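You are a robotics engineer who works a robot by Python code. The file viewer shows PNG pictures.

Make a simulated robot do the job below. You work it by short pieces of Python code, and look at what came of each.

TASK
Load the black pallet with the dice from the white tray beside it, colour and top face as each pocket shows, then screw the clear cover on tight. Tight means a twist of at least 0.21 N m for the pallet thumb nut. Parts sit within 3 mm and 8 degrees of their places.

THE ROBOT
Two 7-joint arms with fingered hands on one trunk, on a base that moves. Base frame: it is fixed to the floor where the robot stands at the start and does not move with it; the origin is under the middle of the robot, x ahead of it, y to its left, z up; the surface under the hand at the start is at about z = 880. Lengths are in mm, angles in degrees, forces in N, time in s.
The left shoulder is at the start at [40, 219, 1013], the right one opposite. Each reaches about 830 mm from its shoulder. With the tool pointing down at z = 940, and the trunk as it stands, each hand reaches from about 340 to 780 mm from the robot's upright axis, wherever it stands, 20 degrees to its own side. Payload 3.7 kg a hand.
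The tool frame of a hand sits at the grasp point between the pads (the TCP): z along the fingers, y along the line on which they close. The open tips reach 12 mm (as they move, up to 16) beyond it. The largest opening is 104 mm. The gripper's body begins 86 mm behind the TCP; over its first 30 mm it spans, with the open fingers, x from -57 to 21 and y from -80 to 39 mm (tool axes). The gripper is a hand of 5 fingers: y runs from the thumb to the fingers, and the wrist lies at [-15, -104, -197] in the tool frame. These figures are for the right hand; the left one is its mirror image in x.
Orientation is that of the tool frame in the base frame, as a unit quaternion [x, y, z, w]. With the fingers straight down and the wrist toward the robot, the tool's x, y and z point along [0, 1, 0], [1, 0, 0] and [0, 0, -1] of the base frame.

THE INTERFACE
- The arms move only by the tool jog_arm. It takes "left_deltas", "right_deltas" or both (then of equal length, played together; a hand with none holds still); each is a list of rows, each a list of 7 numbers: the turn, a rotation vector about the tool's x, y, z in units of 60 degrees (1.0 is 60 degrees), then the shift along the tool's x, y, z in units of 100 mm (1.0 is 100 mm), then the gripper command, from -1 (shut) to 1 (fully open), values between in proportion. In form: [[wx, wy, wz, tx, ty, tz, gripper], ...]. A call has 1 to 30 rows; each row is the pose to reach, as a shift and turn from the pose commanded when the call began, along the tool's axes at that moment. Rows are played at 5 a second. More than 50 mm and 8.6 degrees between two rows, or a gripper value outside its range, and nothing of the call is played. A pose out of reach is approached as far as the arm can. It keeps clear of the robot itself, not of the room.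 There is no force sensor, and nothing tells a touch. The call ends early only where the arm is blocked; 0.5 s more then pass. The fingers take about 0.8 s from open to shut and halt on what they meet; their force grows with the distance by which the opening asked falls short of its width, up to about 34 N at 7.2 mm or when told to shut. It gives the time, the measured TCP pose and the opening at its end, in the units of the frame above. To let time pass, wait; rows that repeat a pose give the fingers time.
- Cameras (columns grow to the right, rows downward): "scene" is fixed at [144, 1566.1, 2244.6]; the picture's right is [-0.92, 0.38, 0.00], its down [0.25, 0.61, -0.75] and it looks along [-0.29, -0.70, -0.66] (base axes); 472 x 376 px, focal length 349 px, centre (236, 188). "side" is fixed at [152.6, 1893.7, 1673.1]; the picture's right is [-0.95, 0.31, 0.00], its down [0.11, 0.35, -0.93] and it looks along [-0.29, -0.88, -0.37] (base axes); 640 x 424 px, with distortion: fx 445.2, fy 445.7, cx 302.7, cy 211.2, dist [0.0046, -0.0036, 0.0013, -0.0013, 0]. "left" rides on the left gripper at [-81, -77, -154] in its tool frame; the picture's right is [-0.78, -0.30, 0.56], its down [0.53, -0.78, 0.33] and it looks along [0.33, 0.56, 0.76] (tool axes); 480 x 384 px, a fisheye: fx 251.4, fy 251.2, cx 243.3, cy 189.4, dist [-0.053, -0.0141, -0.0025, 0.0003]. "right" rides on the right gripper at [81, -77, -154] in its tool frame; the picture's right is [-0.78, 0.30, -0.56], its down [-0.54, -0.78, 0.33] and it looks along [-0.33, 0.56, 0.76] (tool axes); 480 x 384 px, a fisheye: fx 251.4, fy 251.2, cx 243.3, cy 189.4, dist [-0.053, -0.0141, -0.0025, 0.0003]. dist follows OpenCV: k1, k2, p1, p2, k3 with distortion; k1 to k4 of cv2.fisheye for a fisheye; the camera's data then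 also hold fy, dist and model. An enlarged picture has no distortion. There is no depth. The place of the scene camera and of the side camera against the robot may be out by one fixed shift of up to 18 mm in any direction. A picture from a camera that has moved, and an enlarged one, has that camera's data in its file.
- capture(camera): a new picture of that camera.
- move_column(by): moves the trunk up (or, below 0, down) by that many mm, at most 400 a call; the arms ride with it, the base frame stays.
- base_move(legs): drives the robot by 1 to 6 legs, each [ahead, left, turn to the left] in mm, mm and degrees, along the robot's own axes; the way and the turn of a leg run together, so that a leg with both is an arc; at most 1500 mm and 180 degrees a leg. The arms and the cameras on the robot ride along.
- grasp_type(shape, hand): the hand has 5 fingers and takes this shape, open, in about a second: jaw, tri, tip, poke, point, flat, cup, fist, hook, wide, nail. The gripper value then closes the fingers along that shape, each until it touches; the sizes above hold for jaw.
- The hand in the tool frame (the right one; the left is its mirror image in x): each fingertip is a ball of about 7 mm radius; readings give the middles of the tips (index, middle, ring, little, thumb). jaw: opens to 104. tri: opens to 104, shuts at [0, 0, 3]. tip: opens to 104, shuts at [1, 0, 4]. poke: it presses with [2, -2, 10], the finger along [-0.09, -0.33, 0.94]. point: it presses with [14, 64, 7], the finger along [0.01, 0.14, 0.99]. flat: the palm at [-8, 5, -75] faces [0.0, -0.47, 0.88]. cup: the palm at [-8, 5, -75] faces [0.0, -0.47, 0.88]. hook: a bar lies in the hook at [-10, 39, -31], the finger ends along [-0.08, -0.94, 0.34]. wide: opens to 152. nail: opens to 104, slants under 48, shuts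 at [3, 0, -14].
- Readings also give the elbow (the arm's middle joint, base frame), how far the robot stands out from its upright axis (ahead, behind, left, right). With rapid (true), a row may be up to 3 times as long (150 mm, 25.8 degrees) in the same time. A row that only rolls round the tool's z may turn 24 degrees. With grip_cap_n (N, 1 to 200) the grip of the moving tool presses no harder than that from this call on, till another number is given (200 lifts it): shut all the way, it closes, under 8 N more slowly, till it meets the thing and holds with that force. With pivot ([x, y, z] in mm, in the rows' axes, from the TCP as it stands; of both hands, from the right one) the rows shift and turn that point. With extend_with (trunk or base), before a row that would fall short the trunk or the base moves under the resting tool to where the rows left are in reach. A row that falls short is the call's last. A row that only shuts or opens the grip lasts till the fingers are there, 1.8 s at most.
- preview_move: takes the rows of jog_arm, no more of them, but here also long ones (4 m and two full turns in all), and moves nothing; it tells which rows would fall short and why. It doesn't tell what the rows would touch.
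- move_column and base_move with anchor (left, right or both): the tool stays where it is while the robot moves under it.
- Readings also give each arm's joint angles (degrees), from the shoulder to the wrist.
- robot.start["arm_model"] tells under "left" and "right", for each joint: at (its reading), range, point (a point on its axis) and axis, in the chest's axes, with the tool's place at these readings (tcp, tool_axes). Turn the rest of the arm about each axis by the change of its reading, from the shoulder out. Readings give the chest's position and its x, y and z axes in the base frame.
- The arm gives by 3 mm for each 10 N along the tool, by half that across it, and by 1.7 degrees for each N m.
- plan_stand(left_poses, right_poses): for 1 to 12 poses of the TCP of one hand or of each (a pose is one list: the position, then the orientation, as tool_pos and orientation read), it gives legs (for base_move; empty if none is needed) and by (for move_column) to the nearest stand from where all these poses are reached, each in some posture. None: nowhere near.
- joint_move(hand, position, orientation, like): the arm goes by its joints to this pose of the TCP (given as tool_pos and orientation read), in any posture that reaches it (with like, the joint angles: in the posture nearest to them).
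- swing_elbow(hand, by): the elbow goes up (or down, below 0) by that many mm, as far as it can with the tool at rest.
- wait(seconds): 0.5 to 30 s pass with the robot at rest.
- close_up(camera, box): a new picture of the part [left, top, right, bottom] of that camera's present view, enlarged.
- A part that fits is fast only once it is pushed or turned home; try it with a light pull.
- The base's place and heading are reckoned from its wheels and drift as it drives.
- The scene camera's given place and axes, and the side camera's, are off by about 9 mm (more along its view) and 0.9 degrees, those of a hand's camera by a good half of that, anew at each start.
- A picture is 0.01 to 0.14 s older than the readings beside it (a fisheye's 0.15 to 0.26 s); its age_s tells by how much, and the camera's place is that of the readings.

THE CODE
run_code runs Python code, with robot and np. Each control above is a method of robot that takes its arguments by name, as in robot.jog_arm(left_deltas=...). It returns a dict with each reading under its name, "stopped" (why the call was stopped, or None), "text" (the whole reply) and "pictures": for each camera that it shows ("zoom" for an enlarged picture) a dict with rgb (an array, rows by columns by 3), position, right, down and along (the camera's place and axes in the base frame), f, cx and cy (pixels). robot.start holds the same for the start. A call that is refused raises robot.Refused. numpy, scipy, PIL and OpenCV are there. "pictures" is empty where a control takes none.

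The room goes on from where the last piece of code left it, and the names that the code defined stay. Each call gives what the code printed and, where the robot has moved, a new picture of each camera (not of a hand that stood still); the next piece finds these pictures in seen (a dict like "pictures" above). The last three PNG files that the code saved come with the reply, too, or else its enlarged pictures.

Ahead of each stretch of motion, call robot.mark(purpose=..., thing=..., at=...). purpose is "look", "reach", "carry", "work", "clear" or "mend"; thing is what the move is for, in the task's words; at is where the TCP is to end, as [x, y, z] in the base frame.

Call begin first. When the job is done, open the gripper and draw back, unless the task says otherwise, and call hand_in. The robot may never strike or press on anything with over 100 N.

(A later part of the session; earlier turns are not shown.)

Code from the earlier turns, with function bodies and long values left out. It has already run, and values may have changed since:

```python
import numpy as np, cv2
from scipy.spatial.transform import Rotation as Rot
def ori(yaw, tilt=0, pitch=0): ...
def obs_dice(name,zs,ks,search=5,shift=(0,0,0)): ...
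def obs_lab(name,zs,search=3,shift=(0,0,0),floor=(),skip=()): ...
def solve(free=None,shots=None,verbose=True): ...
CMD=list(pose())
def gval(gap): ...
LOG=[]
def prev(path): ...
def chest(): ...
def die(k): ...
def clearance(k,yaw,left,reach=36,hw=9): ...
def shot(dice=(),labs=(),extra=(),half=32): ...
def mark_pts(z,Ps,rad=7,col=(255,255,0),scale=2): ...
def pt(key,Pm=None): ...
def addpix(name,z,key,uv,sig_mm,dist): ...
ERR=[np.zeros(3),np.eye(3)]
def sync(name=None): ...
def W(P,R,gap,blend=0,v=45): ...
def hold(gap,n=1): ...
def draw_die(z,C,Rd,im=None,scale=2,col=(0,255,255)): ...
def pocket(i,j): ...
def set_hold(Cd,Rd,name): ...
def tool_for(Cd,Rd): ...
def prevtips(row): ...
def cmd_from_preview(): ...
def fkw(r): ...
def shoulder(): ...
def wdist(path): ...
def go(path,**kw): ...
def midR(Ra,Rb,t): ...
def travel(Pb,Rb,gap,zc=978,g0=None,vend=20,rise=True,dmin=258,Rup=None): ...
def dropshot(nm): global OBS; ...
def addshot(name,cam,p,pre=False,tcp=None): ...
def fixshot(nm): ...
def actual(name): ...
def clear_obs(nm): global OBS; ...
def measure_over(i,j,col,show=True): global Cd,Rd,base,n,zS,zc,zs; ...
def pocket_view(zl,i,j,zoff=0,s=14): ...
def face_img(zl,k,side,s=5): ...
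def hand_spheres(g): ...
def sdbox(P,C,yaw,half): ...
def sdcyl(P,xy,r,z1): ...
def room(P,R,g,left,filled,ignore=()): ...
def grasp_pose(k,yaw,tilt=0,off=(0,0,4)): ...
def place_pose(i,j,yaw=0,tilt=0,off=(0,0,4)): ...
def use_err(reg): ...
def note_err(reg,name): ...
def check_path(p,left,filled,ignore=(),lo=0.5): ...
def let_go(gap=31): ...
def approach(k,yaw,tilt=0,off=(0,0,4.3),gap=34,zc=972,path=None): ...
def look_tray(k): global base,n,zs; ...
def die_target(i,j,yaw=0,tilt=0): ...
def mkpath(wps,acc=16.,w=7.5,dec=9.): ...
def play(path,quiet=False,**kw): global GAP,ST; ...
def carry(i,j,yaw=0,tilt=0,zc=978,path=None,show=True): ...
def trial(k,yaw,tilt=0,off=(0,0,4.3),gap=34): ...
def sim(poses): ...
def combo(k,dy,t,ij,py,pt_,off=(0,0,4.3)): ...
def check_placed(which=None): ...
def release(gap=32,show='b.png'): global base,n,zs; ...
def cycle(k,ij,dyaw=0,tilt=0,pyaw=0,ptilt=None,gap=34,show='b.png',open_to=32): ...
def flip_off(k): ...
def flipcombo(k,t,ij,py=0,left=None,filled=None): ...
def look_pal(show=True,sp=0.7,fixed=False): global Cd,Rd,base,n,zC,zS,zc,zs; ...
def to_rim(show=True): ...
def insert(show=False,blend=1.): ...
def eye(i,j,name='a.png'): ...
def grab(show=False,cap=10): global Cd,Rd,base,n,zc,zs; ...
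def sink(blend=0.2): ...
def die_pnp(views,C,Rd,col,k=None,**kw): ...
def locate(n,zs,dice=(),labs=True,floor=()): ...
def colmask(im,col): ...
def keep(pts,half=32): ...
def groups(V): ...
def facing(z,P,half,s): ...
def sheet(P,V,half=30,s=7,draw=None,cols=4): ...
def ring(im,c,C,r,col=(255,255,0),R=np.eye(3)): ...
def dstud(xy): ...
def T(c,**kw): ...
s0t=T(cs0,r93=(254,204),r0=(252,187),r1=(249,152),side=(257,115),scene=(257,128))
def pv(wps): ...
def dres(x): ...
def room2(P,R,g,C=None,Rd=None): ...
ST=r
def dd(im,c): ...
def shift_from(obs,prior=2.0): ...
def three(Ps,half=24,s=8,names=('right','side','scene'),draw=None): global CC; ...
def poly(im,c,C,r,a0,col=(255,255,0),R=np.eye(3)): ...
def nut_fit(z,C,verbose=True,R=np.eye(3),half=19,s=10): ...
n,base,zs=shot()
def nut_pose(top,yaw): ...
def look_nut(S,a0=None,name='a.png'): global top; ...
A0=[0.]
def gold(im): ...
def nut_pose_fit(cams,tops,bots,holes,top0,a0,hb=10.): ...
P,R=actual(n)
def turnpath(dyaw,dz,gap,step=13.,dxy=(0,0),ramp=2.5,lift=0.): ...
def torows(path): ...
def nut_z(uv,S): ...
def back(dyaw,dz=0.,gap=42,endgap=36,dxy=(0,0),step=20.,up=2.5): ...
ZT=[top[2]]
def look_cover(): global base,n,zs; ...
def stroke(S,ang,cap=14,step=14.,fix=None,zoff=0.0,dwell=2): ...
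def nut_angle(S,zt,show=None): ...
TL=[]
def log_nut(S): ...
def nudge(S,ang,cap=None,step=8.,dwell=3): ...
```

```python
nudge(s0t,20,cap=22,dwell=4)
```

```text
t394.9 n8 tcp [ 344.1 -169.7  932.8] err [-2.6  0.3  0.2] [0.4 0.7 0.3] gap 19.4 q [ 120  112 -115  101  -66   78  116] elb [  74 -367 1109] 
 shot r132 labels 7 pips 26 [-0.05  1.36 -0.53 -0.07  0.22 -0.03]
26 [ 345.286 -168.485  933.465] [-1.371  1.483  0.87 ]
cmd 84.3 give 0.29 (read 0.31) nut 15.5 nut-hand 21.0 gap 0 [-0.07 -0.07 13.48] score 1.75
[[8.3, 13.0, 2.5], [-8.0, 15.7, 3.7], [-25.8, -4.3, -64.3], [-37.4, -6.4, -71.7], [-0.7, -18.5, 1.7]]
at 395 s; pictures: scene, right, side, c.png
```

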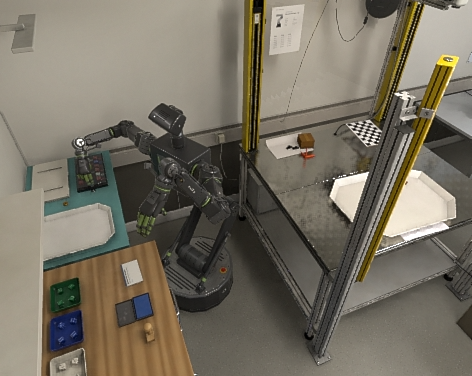

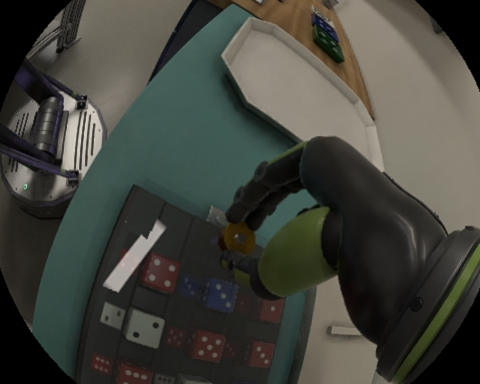

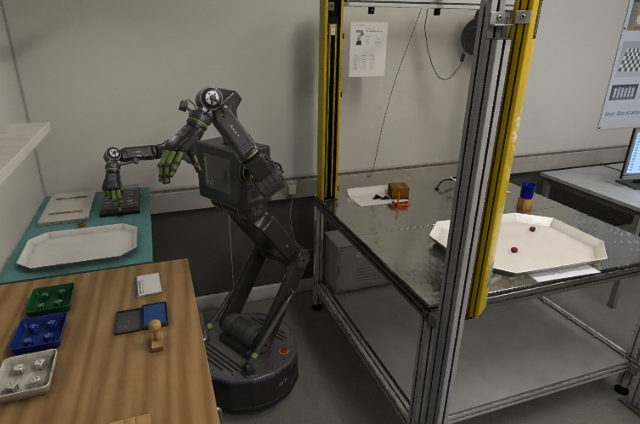

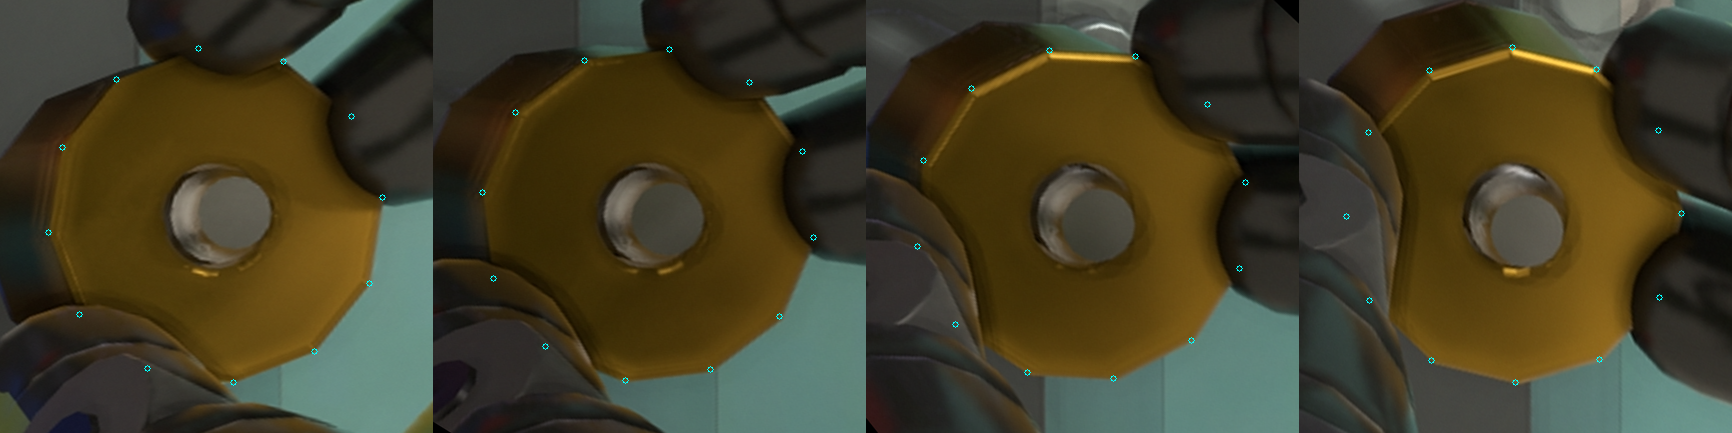

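```python
p=turnpath(-35,0,0,step=8,ramp=1.5,dxy=(0.3,-0.4)); go(p+p[-1:]*3,grip_cap_n=32); look_cover(); log_nut(s0t); print(ST['right_fingertips'])
```

```text
t396.8 n9 tcp [ 349.3 -169.9  938. ] err [2.3 0.5 5.4] [ 0.6 -0.1 -0.2] gap 13.3 q [ 115  120 -108  116  -84   64  155] elb [  24 -375 1099] 
 shot r133 labels 5 pips 17 [ 1.06  0.84 -0.57 -0.01  0.18 -0.08]
17 [ 349.921 -168.803  938.546] [2.964 1.564 5.95 ]
cmd 49.3 give -0.09 (read -0.16) nut 7.4 nut-hand 18.2 gap 0 [ 0.42 -0.07 13.22] score 1.43
[[9.4, 8.9, 1.9], [-6.3, 13.4, 2.3], [-25.8, -4.3, -64.3], [-37.4, -6.4, -71.7], [-2.1, -12.5, 0.7]]
at 397 s; pictures: scene, right, side, c.png
```

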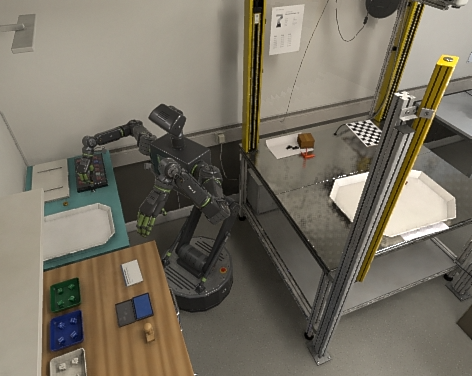

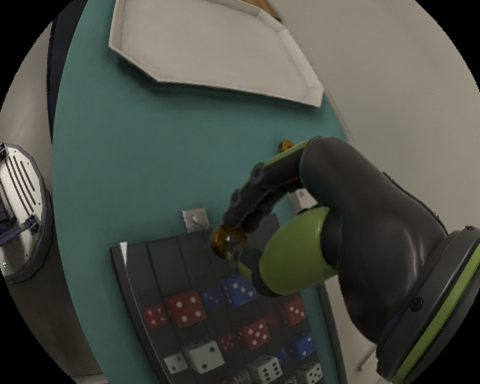

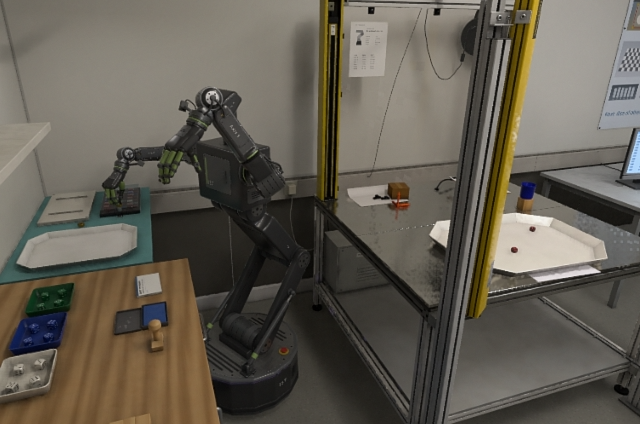

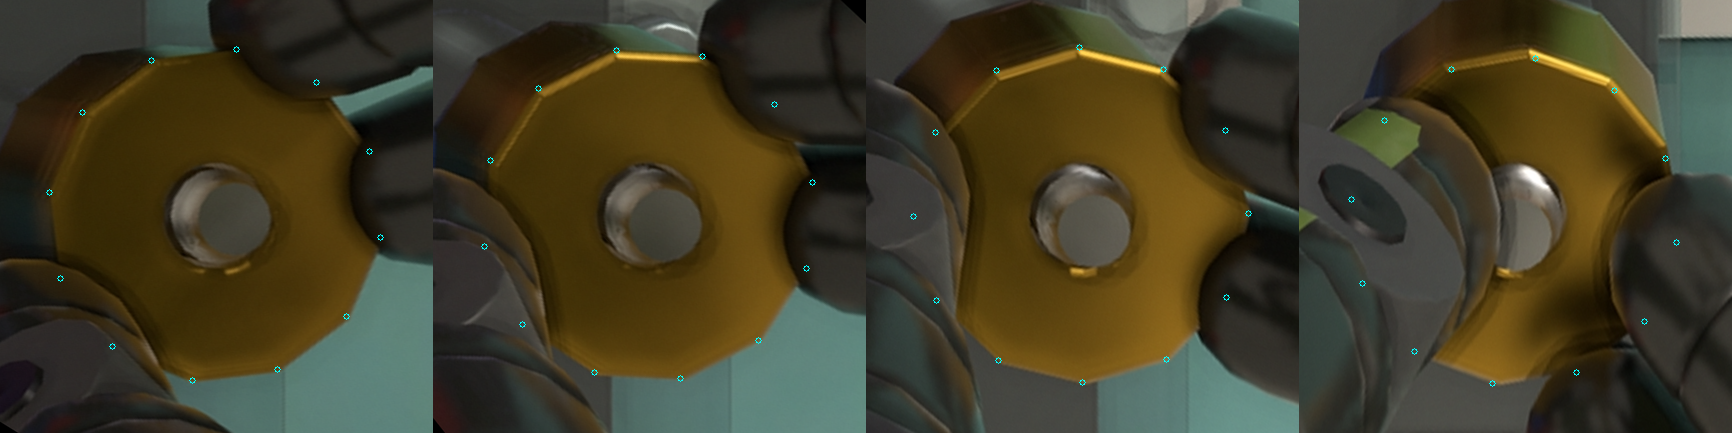

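```python
robot.mark(purpose='work',thing='thumb nut on the near stud, tightened',at=[346.3,-169.4,931.9])
ZT[0]=932.7
p=back(90,dz=931.9-0.7-CMD[0][2],dxy=np.array([346.3+0.3,-169.4-1.1])-CMD[0][:2],gap=40,step=16); go(p+p[-1:]*3)
A0[0]=0; look_nut(s0t); log_nut(s0t)
```

```text
t400.2 n13 tcp [ 345.8 -171.   932.1] err [-0.8 -0.5  0.9] [-0.1 -0.2 -0.3] gap 36.5 q [ 114   92 -119   87  -57  100   67] elb [ 160 -334 1154] 
 shot r134 labels 10 pips 33 [ 1.41  3.35  1.37  0.08 -0.01 -0.01]
33 [ 347.646 -169.216  931.671] [1.046 1.284 0.471]
top by hand [ 347.64 -169.22  931.97] [ 1.36  0.14 -3.05] yaw 139.23 cmd 139.30 diff -0.07 rot [ 0.04 -0.18 -0.07] [[8.8, 24.7, 4.1], [-9.0, 24.6, 4.8], [-24.8, -7.1, -55.6], [-35.5, -7.8, -63.0], [0.2, -26.3, 3.4]]
cmd 139.3 give -0.07 (read -0.27) nut 10.0 nut-hand 20.7 gap 36.0 [ 0.01  0.16 13.59] score 2.68
at 400 s; pictures: scene, right, side, a.png, c.png
```

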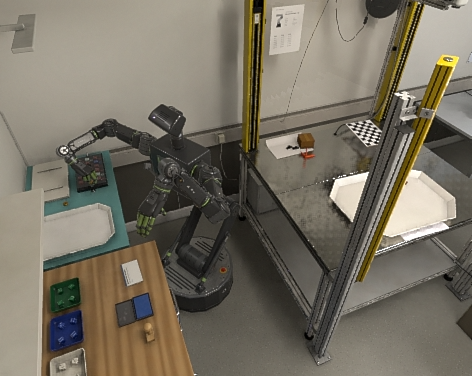

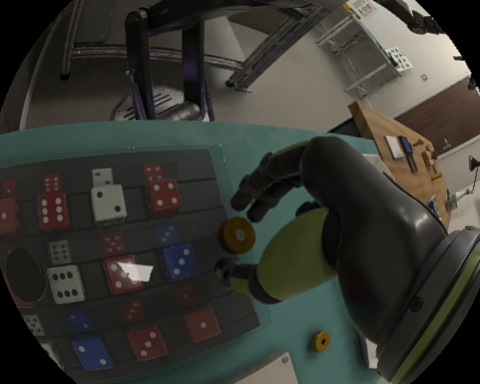

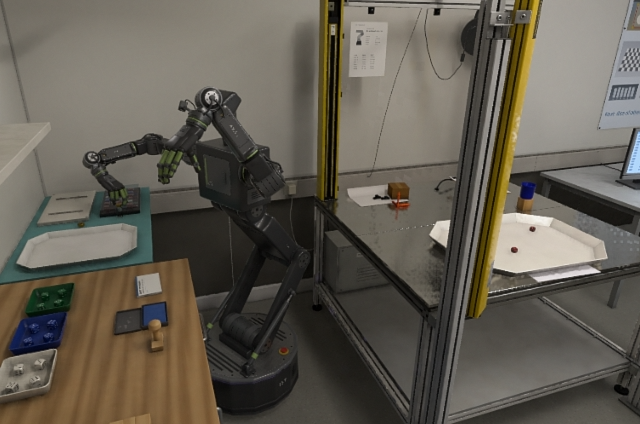

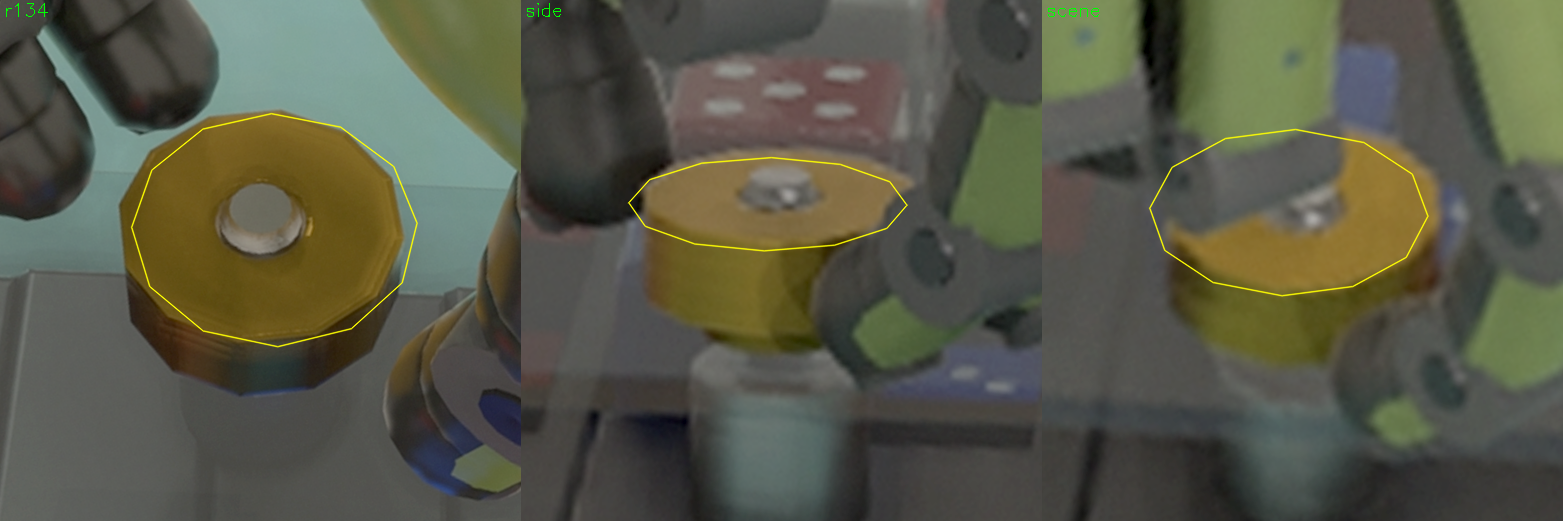

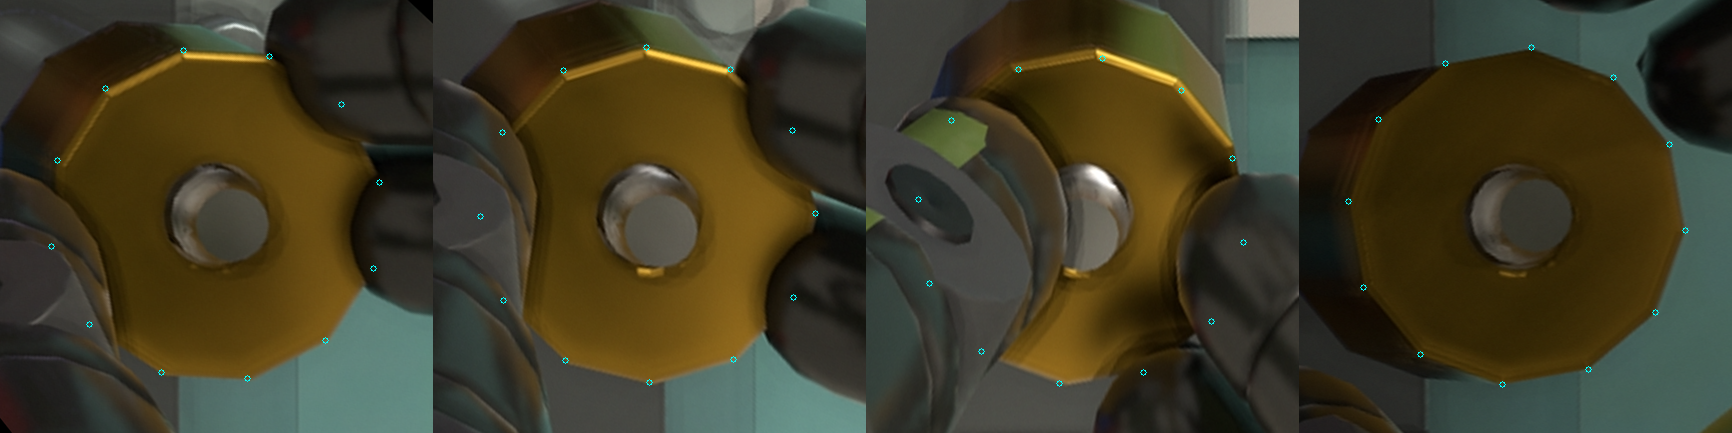

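```python
d=np.array([-1.2,0,0]); go([(CMD[0]+d,CMD[1],32),(CMD[0]+d,CMD[1],0)],grip_cap_n=24)
nudge(s0t,25,dwell=3)
```

```text
t402.1 n2 tcp [ 345.2 -170.6  931.2] err [-0.2 -0.1  0. ] [-0.1 -0.2 -0.3] gap 20.3 q [ 114   92 -119   87  -57  100   68] elb [ 161 -335 1156] 
t403.8 n8 tcp [ 341.2 -172.   931.4] err [-4.2 -1.5  0.2] [-0.2  0.4  0.4] gap 19.7 q [ 117  100 -117   92  -58   91   88] elb [ 126 -353 1133] 
 shot r135 labels 12 pips 38 [ 2.25  1.04  0.59 -0.05 -0.04 -0.04]
38 [ 343.852 -170.313  931.739] [-1.548  0.187  0.539]
cmd 114.3 give 0.39 (read 0.41) nut 10.6 nut-hand 15.9 gap 0 [ 0.05 -0.06 13.48] score 1.79
[[9.0, 12.8, 3.0], [-8.2, 17.0, 4.0], [-25.0, -5.4, -64.7], [-36.8, -5.4, -71.1], [-1.5, -17.3, 2.5]]
at 404 s; pictures: scene, right, side, c.png
```

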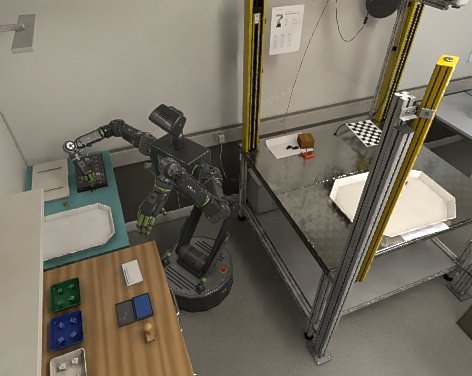

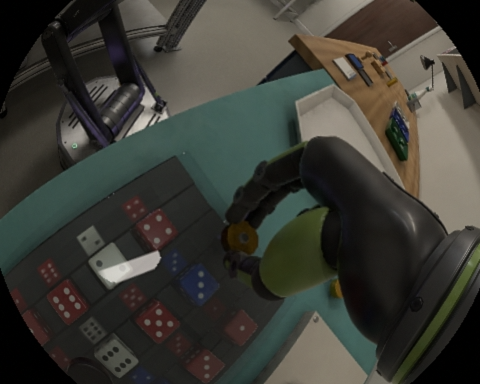

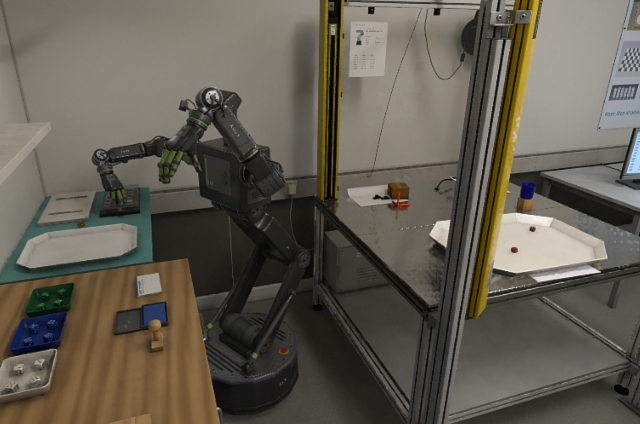

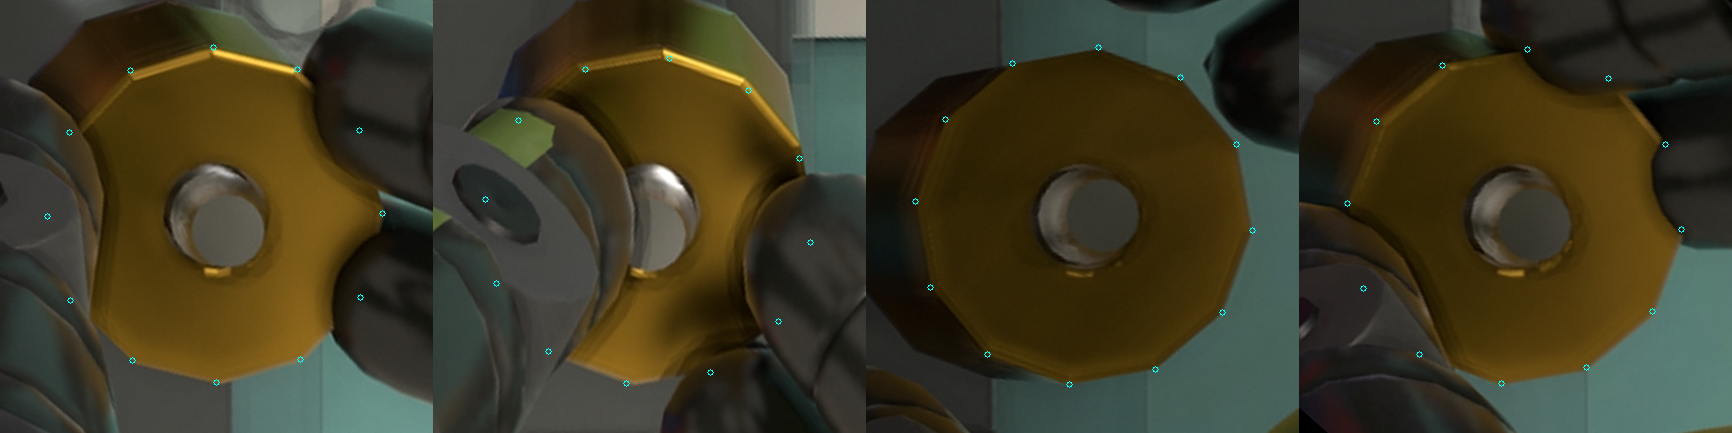

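```python
robot.mark(purpose='clear',thing='thumb nut on the near stud',at=list(map(float,CMD[0])))
go(hold(40,2)); look_cover(); log_nut(s0t)
print('twist held: %.2f N m by pictures, %.2f by readings'%((TL[-2][1]-TL[-1][1])/1.7,(TL[-2][2]-TL[-1][2])/1.7))
```

```text
t405.3 n2 tcp [ 346.3 -170.3  932.6] err [0.9 0.2 1.4] [-0.1  0.1  0.1] gap 38.7 q [ 117  100 -117   92  -58   91   88] elb [ 123 -353 1134] 
 shot r136 labels 12 pips 38 [ 0.72  0.65 -0.21 -0.02  0.01 -0.09]
38 [ 347.251 -168.687  931.691] [1.851 1.813 0.491]
cmd 114.3 give 0.08 (read 0.07) nut 9.7 nut-hand 15.3 gap 40 [ 0.17  0.1  13.56] score 2.78
twist held: 0.18 N m by pictures, 0.20 by readings
at 405 s; pictures: scene, right, side, c.png
```

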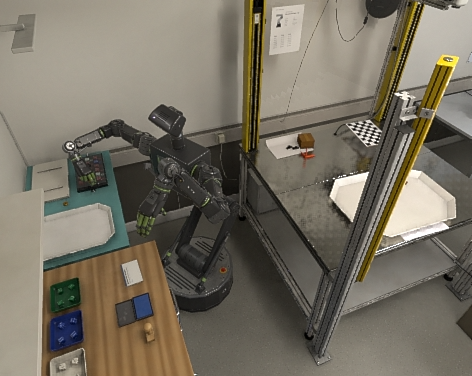

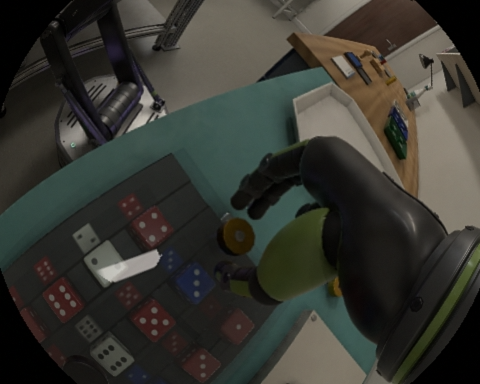

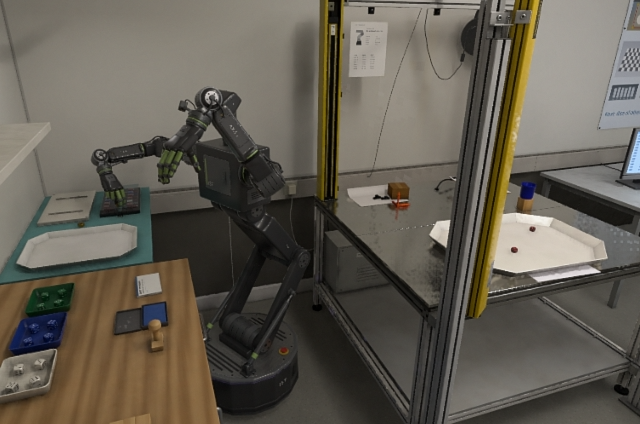

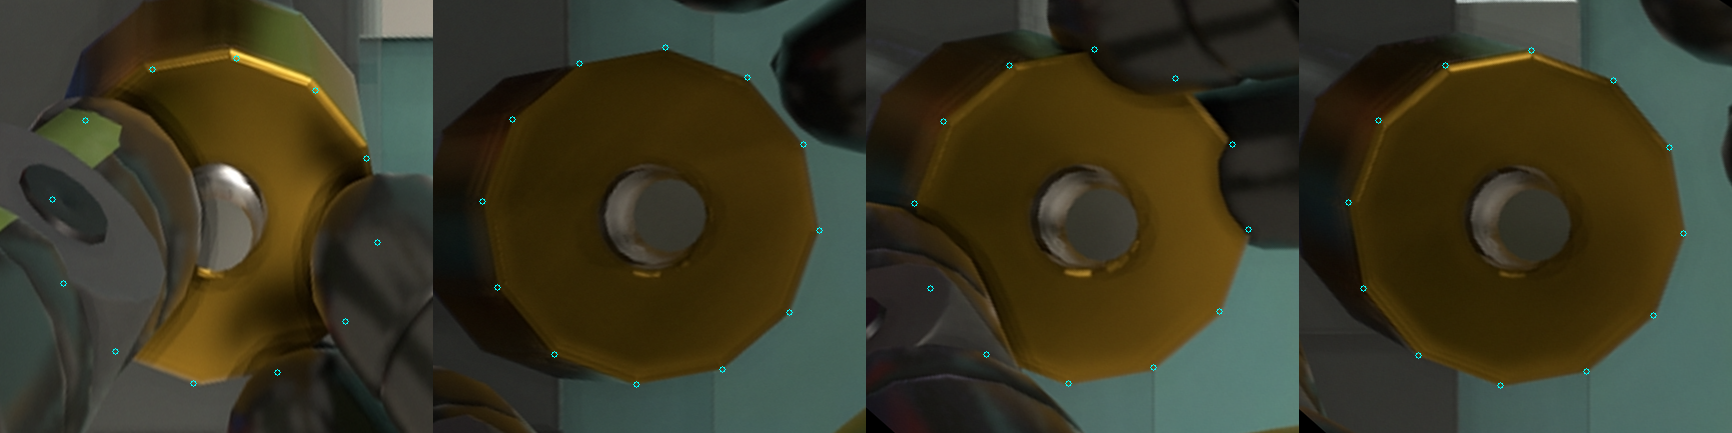

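```python
robot.mark(purpose='work',thing='thumb nut on the near stud, tightened',at=[346.3,-169.4,931.5])
d=np.array([-0.9,-0.6,-0.3]); go([(CMD[0]+d,CMD[1],33),(CMD[0]+d,CMD[1],0)],grip_cap_n=200)
nudge(s0t,48,dwell=2)
P,R=actual(n); print('hand from nut axis, tool axes',(R.T@(P-np.r_[s0t[:2],932.7])).round(2))
```

```text
t407.0 n2 tcp [ 342.9 -172.   932.2] err [-1.6 -0.9  1.3] [-0.1  0.1  0.3] gap 18.3 q [ 117  100 -117   92  -58   91   88] elb [ 121 -353 1133] 
t409.7 n10 tcp [ 350.9 -171.3  931.5] err [ 6.4 -0.2  0.6] [ 0.5 -0.6  0. ] gap 13.0 q [ 117  117 -111  109  -74   70  134] elb [  43 -372 1095] 
time: 409.7
left_tool_pos: [94.9, 634.7, 1287.6]
left_orientation: [0.499, 0.867, -0.001, 0.0]
left_finger_gap: 103.8
left_shape: jaw
left_fingertips: [[-5.7, 57.7, 3.0], [10.7, 59.3, 4.2], [28.9, 60.2, 0.3], [43.9, 56.4, -18.7], [0.9, -58.2, 1.9]]
left_joint angles: [107.3, 49.1, -46.8, 83.3, 72.5, -115.5, 25.5]
left_elbow: [-163.3, 616.5, 1237.8]
right_tool_pos: [350.9, -171.3, 931.5]
right_orientation: [0.205, 0.979, 0.005, 0.004]
right_finger_gap: 13.0
right_shape: tri
right_fingertips: [[9.5, 14.8, 4.4], [-7.9, 12.4, 2.8], [-24.6, -4.3, -65.6], [-37.6, -4.1, -69.8], [-6.4, -14.7, 1.4]]
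right_joint angles: [117.2, 117.2, -110.9, 109.0, -74.2, 69.6, 133.8]
right_elbow: [42.9, -371.9, 1095.2]
right joints allow a turn about the tool's z of: [30.0, -320.0]
trunk travel left (down, up): [-400.0, 71.0]
robot x, y, heading: [-151.9, 102.9, 30.0]
stands out: [556.0, 344.0, 523.0, 620.0]
chest position: [-146.0, 105.2, 1161.0]
chest axes: [[0.8658, 0.5004, -0.0032], [-0.5004, 0.8658, 0.002], [0.0037, -0.0002, 1.0]]
Traceback (most recent call last):
  File "code142", line 3, in <module>
    nudge(s0t,48,dwell=2)
    ~~~~~^^^^^^^^^^^^^^^^
  File "code134", line 2, in nudge
    p=turnpath(-ang,0,0,step=step,ramp=1.5); go(p+p[-1:]*dwell,**({'grip_cap_n':cap} if cap else {})); look_cover(); log_nut(S); print(ST['right_fingertips'])
                                             ~~^^^^^^^^^^^^^^^^^^^^^^^^^^^^^^^^^^^^^^^^^^^^^^^^^^^^^^
  File "code26", line 8, in go
    return play(path,**kw)
  File "code42", line 22, in play
    print(r['text']); CMD[0],CMD[1],_=cmd_from_preview(); raise RuntimeError('stopped')
                                                          ^^^^^^^^^^^^^^^^^^^^^^^^^^^^^
RuntimeError: stopped
at 410 s; pictures: scene, right, side
```

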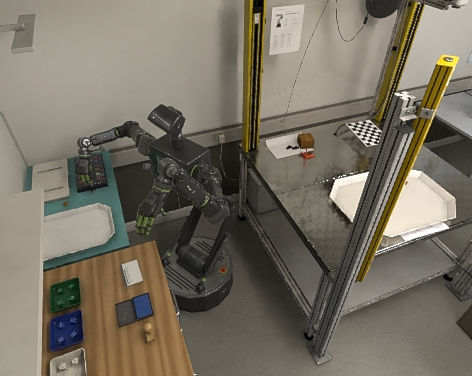

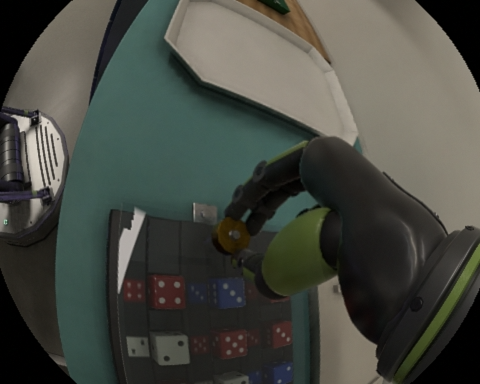

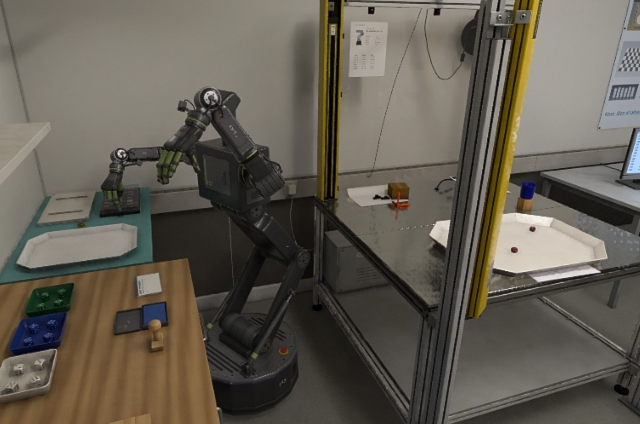

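```python
print(CMD[0],np.degrees(np.arctan2(CMD[1][1,1],CMD[1][0,1])),Rot.from_matrix(CMD[1]@ori(66.3).T).as_rotvec(degrees=True),LOG[-1][0]); 
CMD[0],CMD[1]=LOG[-1][0].copy(),LOG[-1][1].copy()
ERR[0]=np.array([6,0,.6]); look_nut(s0t); log_nut(s0t)
```

```text
[ 344.428 -171.686  931.618] 66.31601274238004 [-0.034 -0.05   0.016] [ 344.5 -171.1  930.9]
 shot r137 labels 7 pips 24 [0.55 1.09 1.3  0.04 0.35 0.11]
24 [ 351.853 -169.743  931.592] [7.353 1.357 0.692]
top by hand [ 351.85 -169.75  931.89] [ 5.56 -0.39 -3.13] yaw 66.40 cmd 66.30 diff 0.10 rot [ 0.51 -0.29  0.1 ] [[9.5, 14.8, 4.4], [-7.9, 12.4, 2.8], [-24.6, -4.3, -65.6], [-37.6, -4.1, -69.8], [-6.4, -14.7, 1.4]]
cmd 66.3 give 0.10 (read 0.05) nut 9.2 nut-hand 2.8 gap 0 [ 0.02 -0.09 13.59] score 1.84
at 410 s; pictures: a.png, c.png
```

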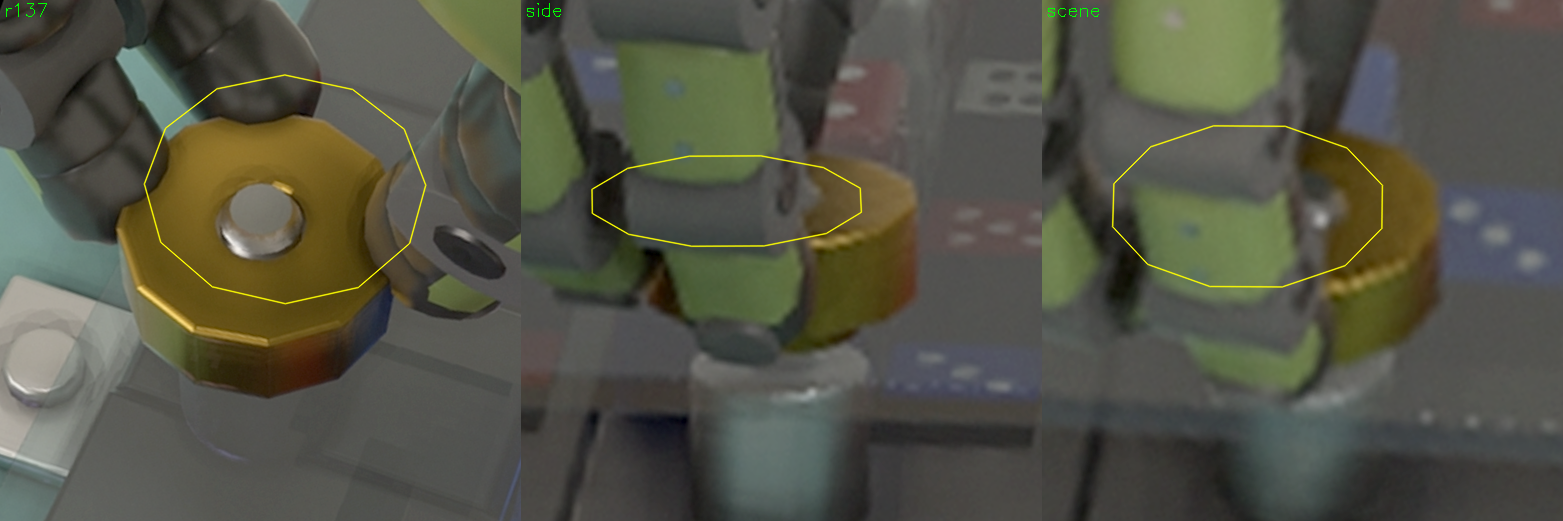

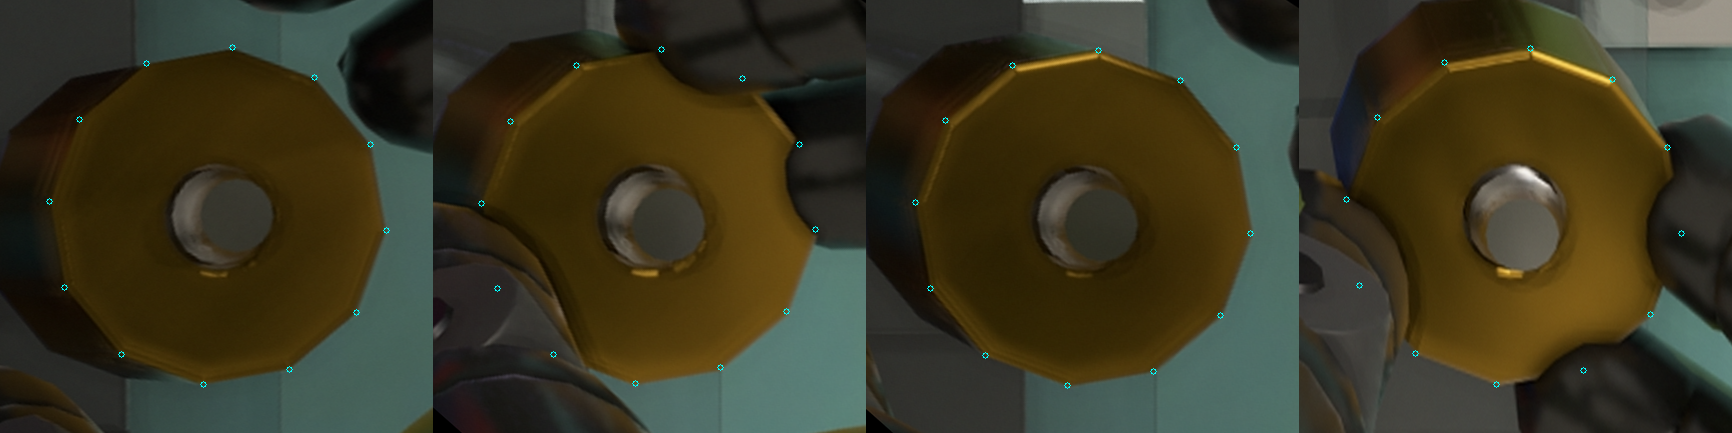

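```python
p=hold(40)+turnpath(3,0,38,step=3,ramp=1,dxy=(1.0,0.6)); go(p+p[-1:]*2); ERR[0]=np.array([1,1,.5]); look_cover(); log_nut(s0t)
P,R=actual(n); print('hand from nut axis',(P-np.r_[s0t[:2],932.7]).round(2),ST['right_fingertips'],ST['chest position'])
for l in LOG[-12:]: print(np.round(l[2]-l[0],1),np.round(l[5],1),np.round(Rot.from_matrix(l[3]@l[1].T).as_rotvec(degrees=True),2),np.round(l[4],1))
```

```text
t411.7 n5 tcp [ 345.8 -172.4  932.1] err [ 0.3 -1.9  1.2] [ 0.1  0.1 -0.2] gap 36.7 q [ 117  116 -111  108  -73   71  131] elb [  45 -373 1097] 
 shot r138 labels 6 pips 23 [ 1.99  0.57 -0.92 -0.01  0.1   0.06]
23 [ 346.91  -170.539  931.852] [ 1.41  -0.039  0.952]
cmd 69.3 give -0.20 (read -0.17) nut 8.6 nut-hand 29.5 gap 38 [ 0.12  0.05 13.53] score 2.55
hand from nut axis [ 0.62 -1.19 -0.85] [[8.5, 26.3, 4.6], [-8.9, 26.6, 4.2], [-25.9, -7.7, -55.2], [-36.5, -7.9, -62.1], [0.7, -28.1, 2.6]] [-150.4, 105.5, 1161.0]
[-1.3 -1.7  0.3] [-151.5  104.4 1160.8] [-0.01  0.51 -0.4 ] [ 118.8   89.7 -124.6   85.8  -56.5  102.1   64. ]
[-1.1 -0.8 -0.1] [-150.8  104.5 1161. ] [-0.13  0.8  -0.  ] [ 118.6   96.1 -120.9   88.5  -56.3   95.3   80. ]
[-2.4 -0.   0.1] [-150.8  104.7 1161. ] [-0.17  0.44  0.18] [ 117.5  103.8 -116.    94.7  -59.6   86.7   97.4]
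[-2.6  0.3  0.2] [-151.   105.  1165.5] [0.38 0.67 0.31] [ 120.   111.5 -115.4  101.4  -66.1   78.4  115.5]
[2.3 0.5 5.4] [-151.8  106.  1162.4] [ 0.58 -0.09 -0.16] [ 114.6  120.4 -108.5  115.9  -84.3   63.5  155.1]
[-0.8 -0.5  0.9] [-150.4  106.6 1161.3] [-0.06 -0.15 -0.27] [ 114.4   91.8 -119.2   86.7  -56.6  100.    67.4]
[-0.2 -0.1  0. ] [-150.6  106.7 1161.3] [-0.06 -0.15 -0.27] [ 114.4   92.  -119.1   87.1  -56.7  100.    67.6]
[-4.2 -1.5  0.2] [-151.   103.4 1160.6] [-0.21  0.42  0.41] [ 117.1  100.4 -117.4   91.8  -57.8   91.2   88.2]
[0.9 0.2 1.4] [-150.   105.1 1160.9] [-0.14  0.09  0.07] [ 117.1  100.2 -117.4   91.7  -57.8   90.8   88.3]
[-1.6 -0.9  1.3] [-150.5  104.7 1160.9] [-0.14  0.09  0.3 ] [ 117.   100.5 -117.4   91.7  -57.9   91.    88. ]
[ 6.4 -0.2  0.6] [-146.   105.2 1161. ] [ 0.47 -0.57  0.05] [ 117.2  117.2 -110.9  109.   -74.2   69.6  133.8]
[ 0.3 -1.9  1.2] [-150.4  105.5 1161. ] [ 0.13  0.09 -0.17] [ 117.   116.3 -111.1  108.   -72.8   71.1  131.2]
at 412 s; pictures: scene, right, side, c.png
```

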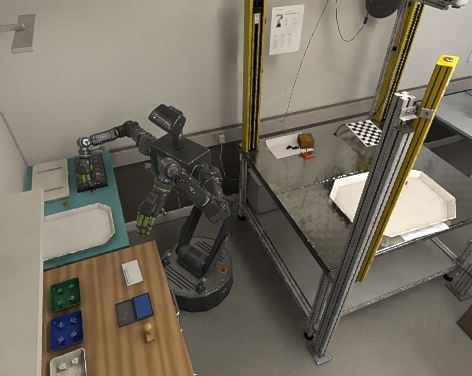

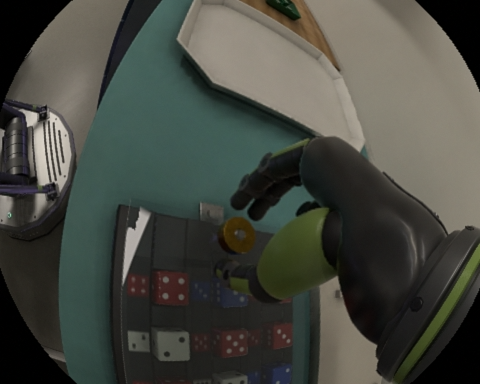

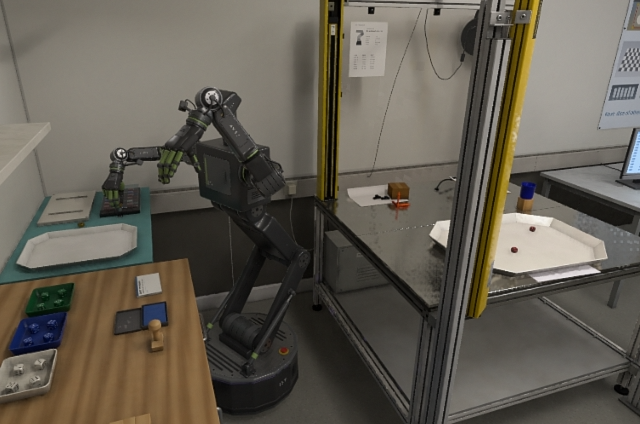

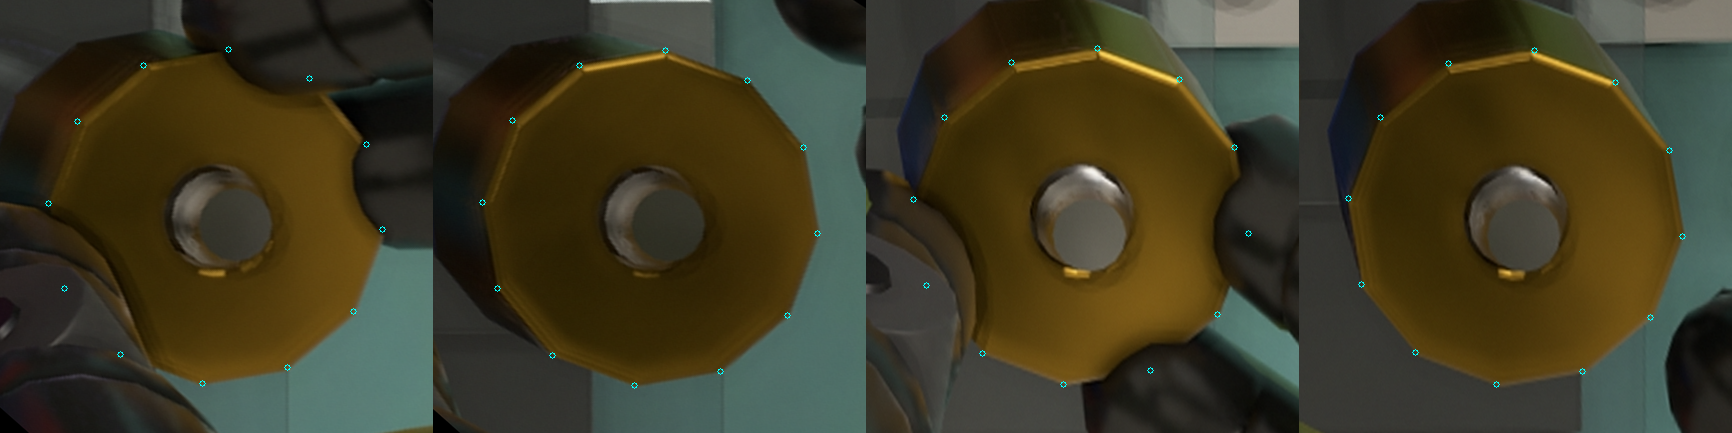

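```python
d=np.array([-0.6,0.9,-0.2]); go([(CMD[0]+d,CMD[1],33),(CMD[0]+d,CMD[1],0)],grip_cap_n=30); print(ST['right_fingertips'])
nudge(s0t,13,dwell=3,step=6)
P,R=actual(n); print('hand from nut axis, tool axes',(R.T@(P-np.r_[s0t[:2],932.7])).round(2),ST['chest position'])
```

```text
t413.4 n2 tcp [ 346.  -170.9  931.6] err [ 1.1 -1.3  0.9] [ 0.1  0.1 -0.2] gap 17.2 q [ 117  116 -111  108  -73   71  131] elb [  45 -373 1097] 
[[9.9, 13.2, 3.8], [-8.9, 14.8, 3.0], [-24.5, -8.4, -60.1], [-35.6, -7.3, -66.1], [-1.0, -18.2, 2.0]]
t415.3 n7 tcp [ 343.7 -168.8  931.4] err [-1.2  0.8  0.7] [ 0.  -0.3  0.3] gap 14.9 q [ 116  120 -111  114  -81   66  146] elb [  28 -373 1095] 
 shot r139 labels 5 pips 17 [ 0.8  -0.05 -0.28  0.01  0.12 -0.04]
17 [ 345.003 -168.222  931.799] [0.103 1.378 1.099]
cmd 56.3 give 0.42 (read 0.35) nut 8.8 nut-hand 12.1 gap 0 [ 0.37 -0.01 13.3 ] score 1.66
[[9.5, 12.2, 3.3], [-9.0, 16.5, 4.0], [-26.0, -5.1, -66.1], [-37.3, -5.7, -70.7], [5.5, -17.5, 1.5]]
hand from nut axis, tool axes [1.69 0.24 0.9 ] [-152.0, 105.7, 1164.5]
at 415 s; pictures: scene, right, side, c.png
```

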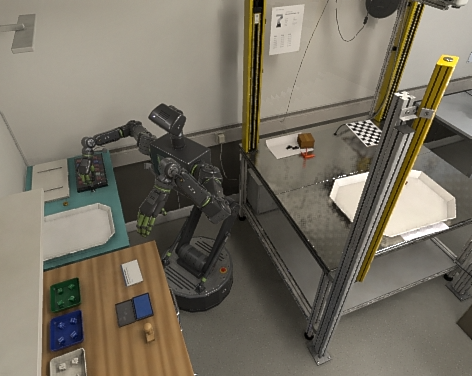

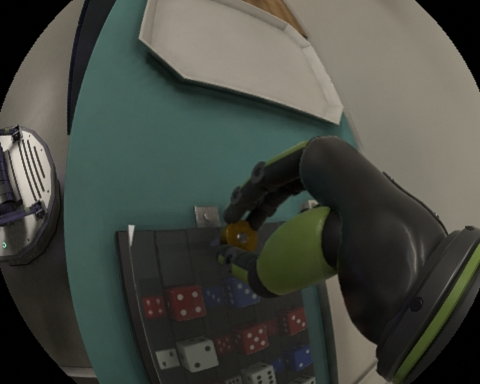

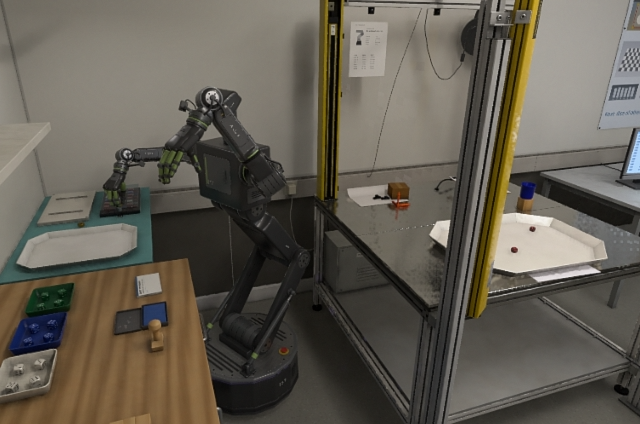

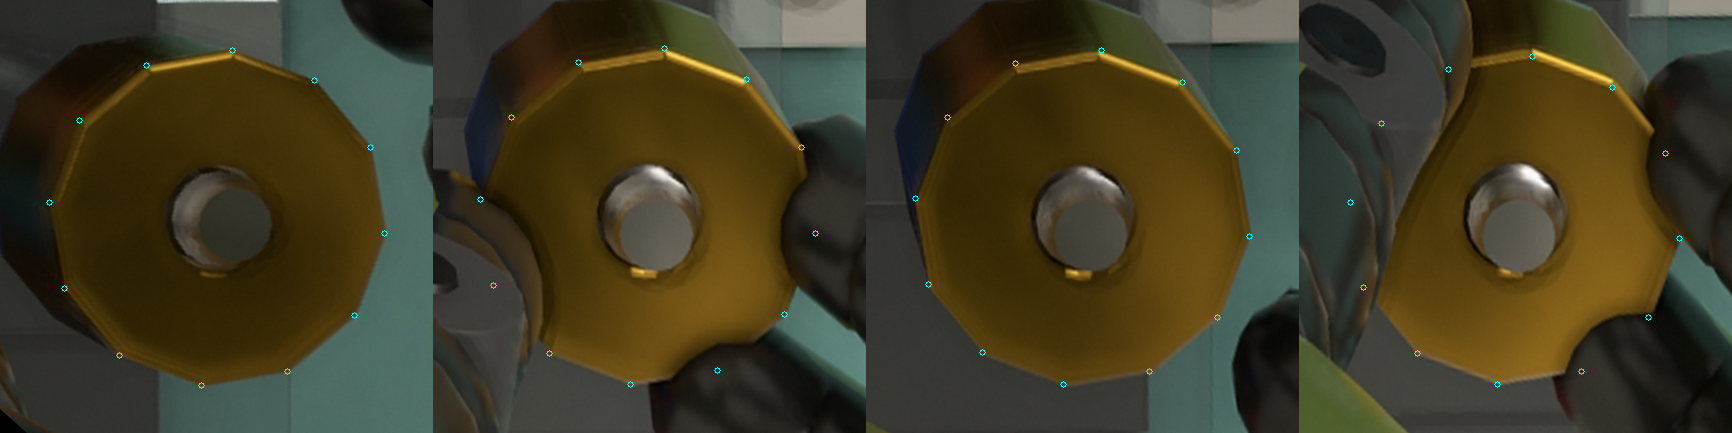

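```python
robot.mark(purpose='clear',thing='thumb nut on the near stud',at=list(map(float,CMD[0])))
go(hold(40,2)); look_cover(); log_nut(s0t)
print('twist held: %.2f N m by pictures, %.2f by readings'%((TL[-2][1]-TL[-1][1])/1.7,(TL[-2][2]-TL[-1][2])/1.7))
```

```text
t417.0 n2 tcp [ 344.7 -171.   932.1] err [-0.2 -1.4  1.4] [ 0.  -0.3 -0. ] gap 41.1 q [ 116  120 -110  114  -81   66  146] elb [  26 -374 1097] 
 shot r140 labels 5 pips 17 [ 1.14 -0.43 -0.09  0.08  0.02 -0.07]
17 [ 346.428 -169.662  932.163] [ 1.528 -0.062  1.463]
cmd 56.3 give 0.01 (read -0.02) nut 9.5 nut-hand 13.2 gap 40 [ 0.16 -0.01 13.57] score 2.61
twist held: 0.24 N m by pictures, 0.21 by readings
at 417 s; pictures: scene, right, side, c.png
```

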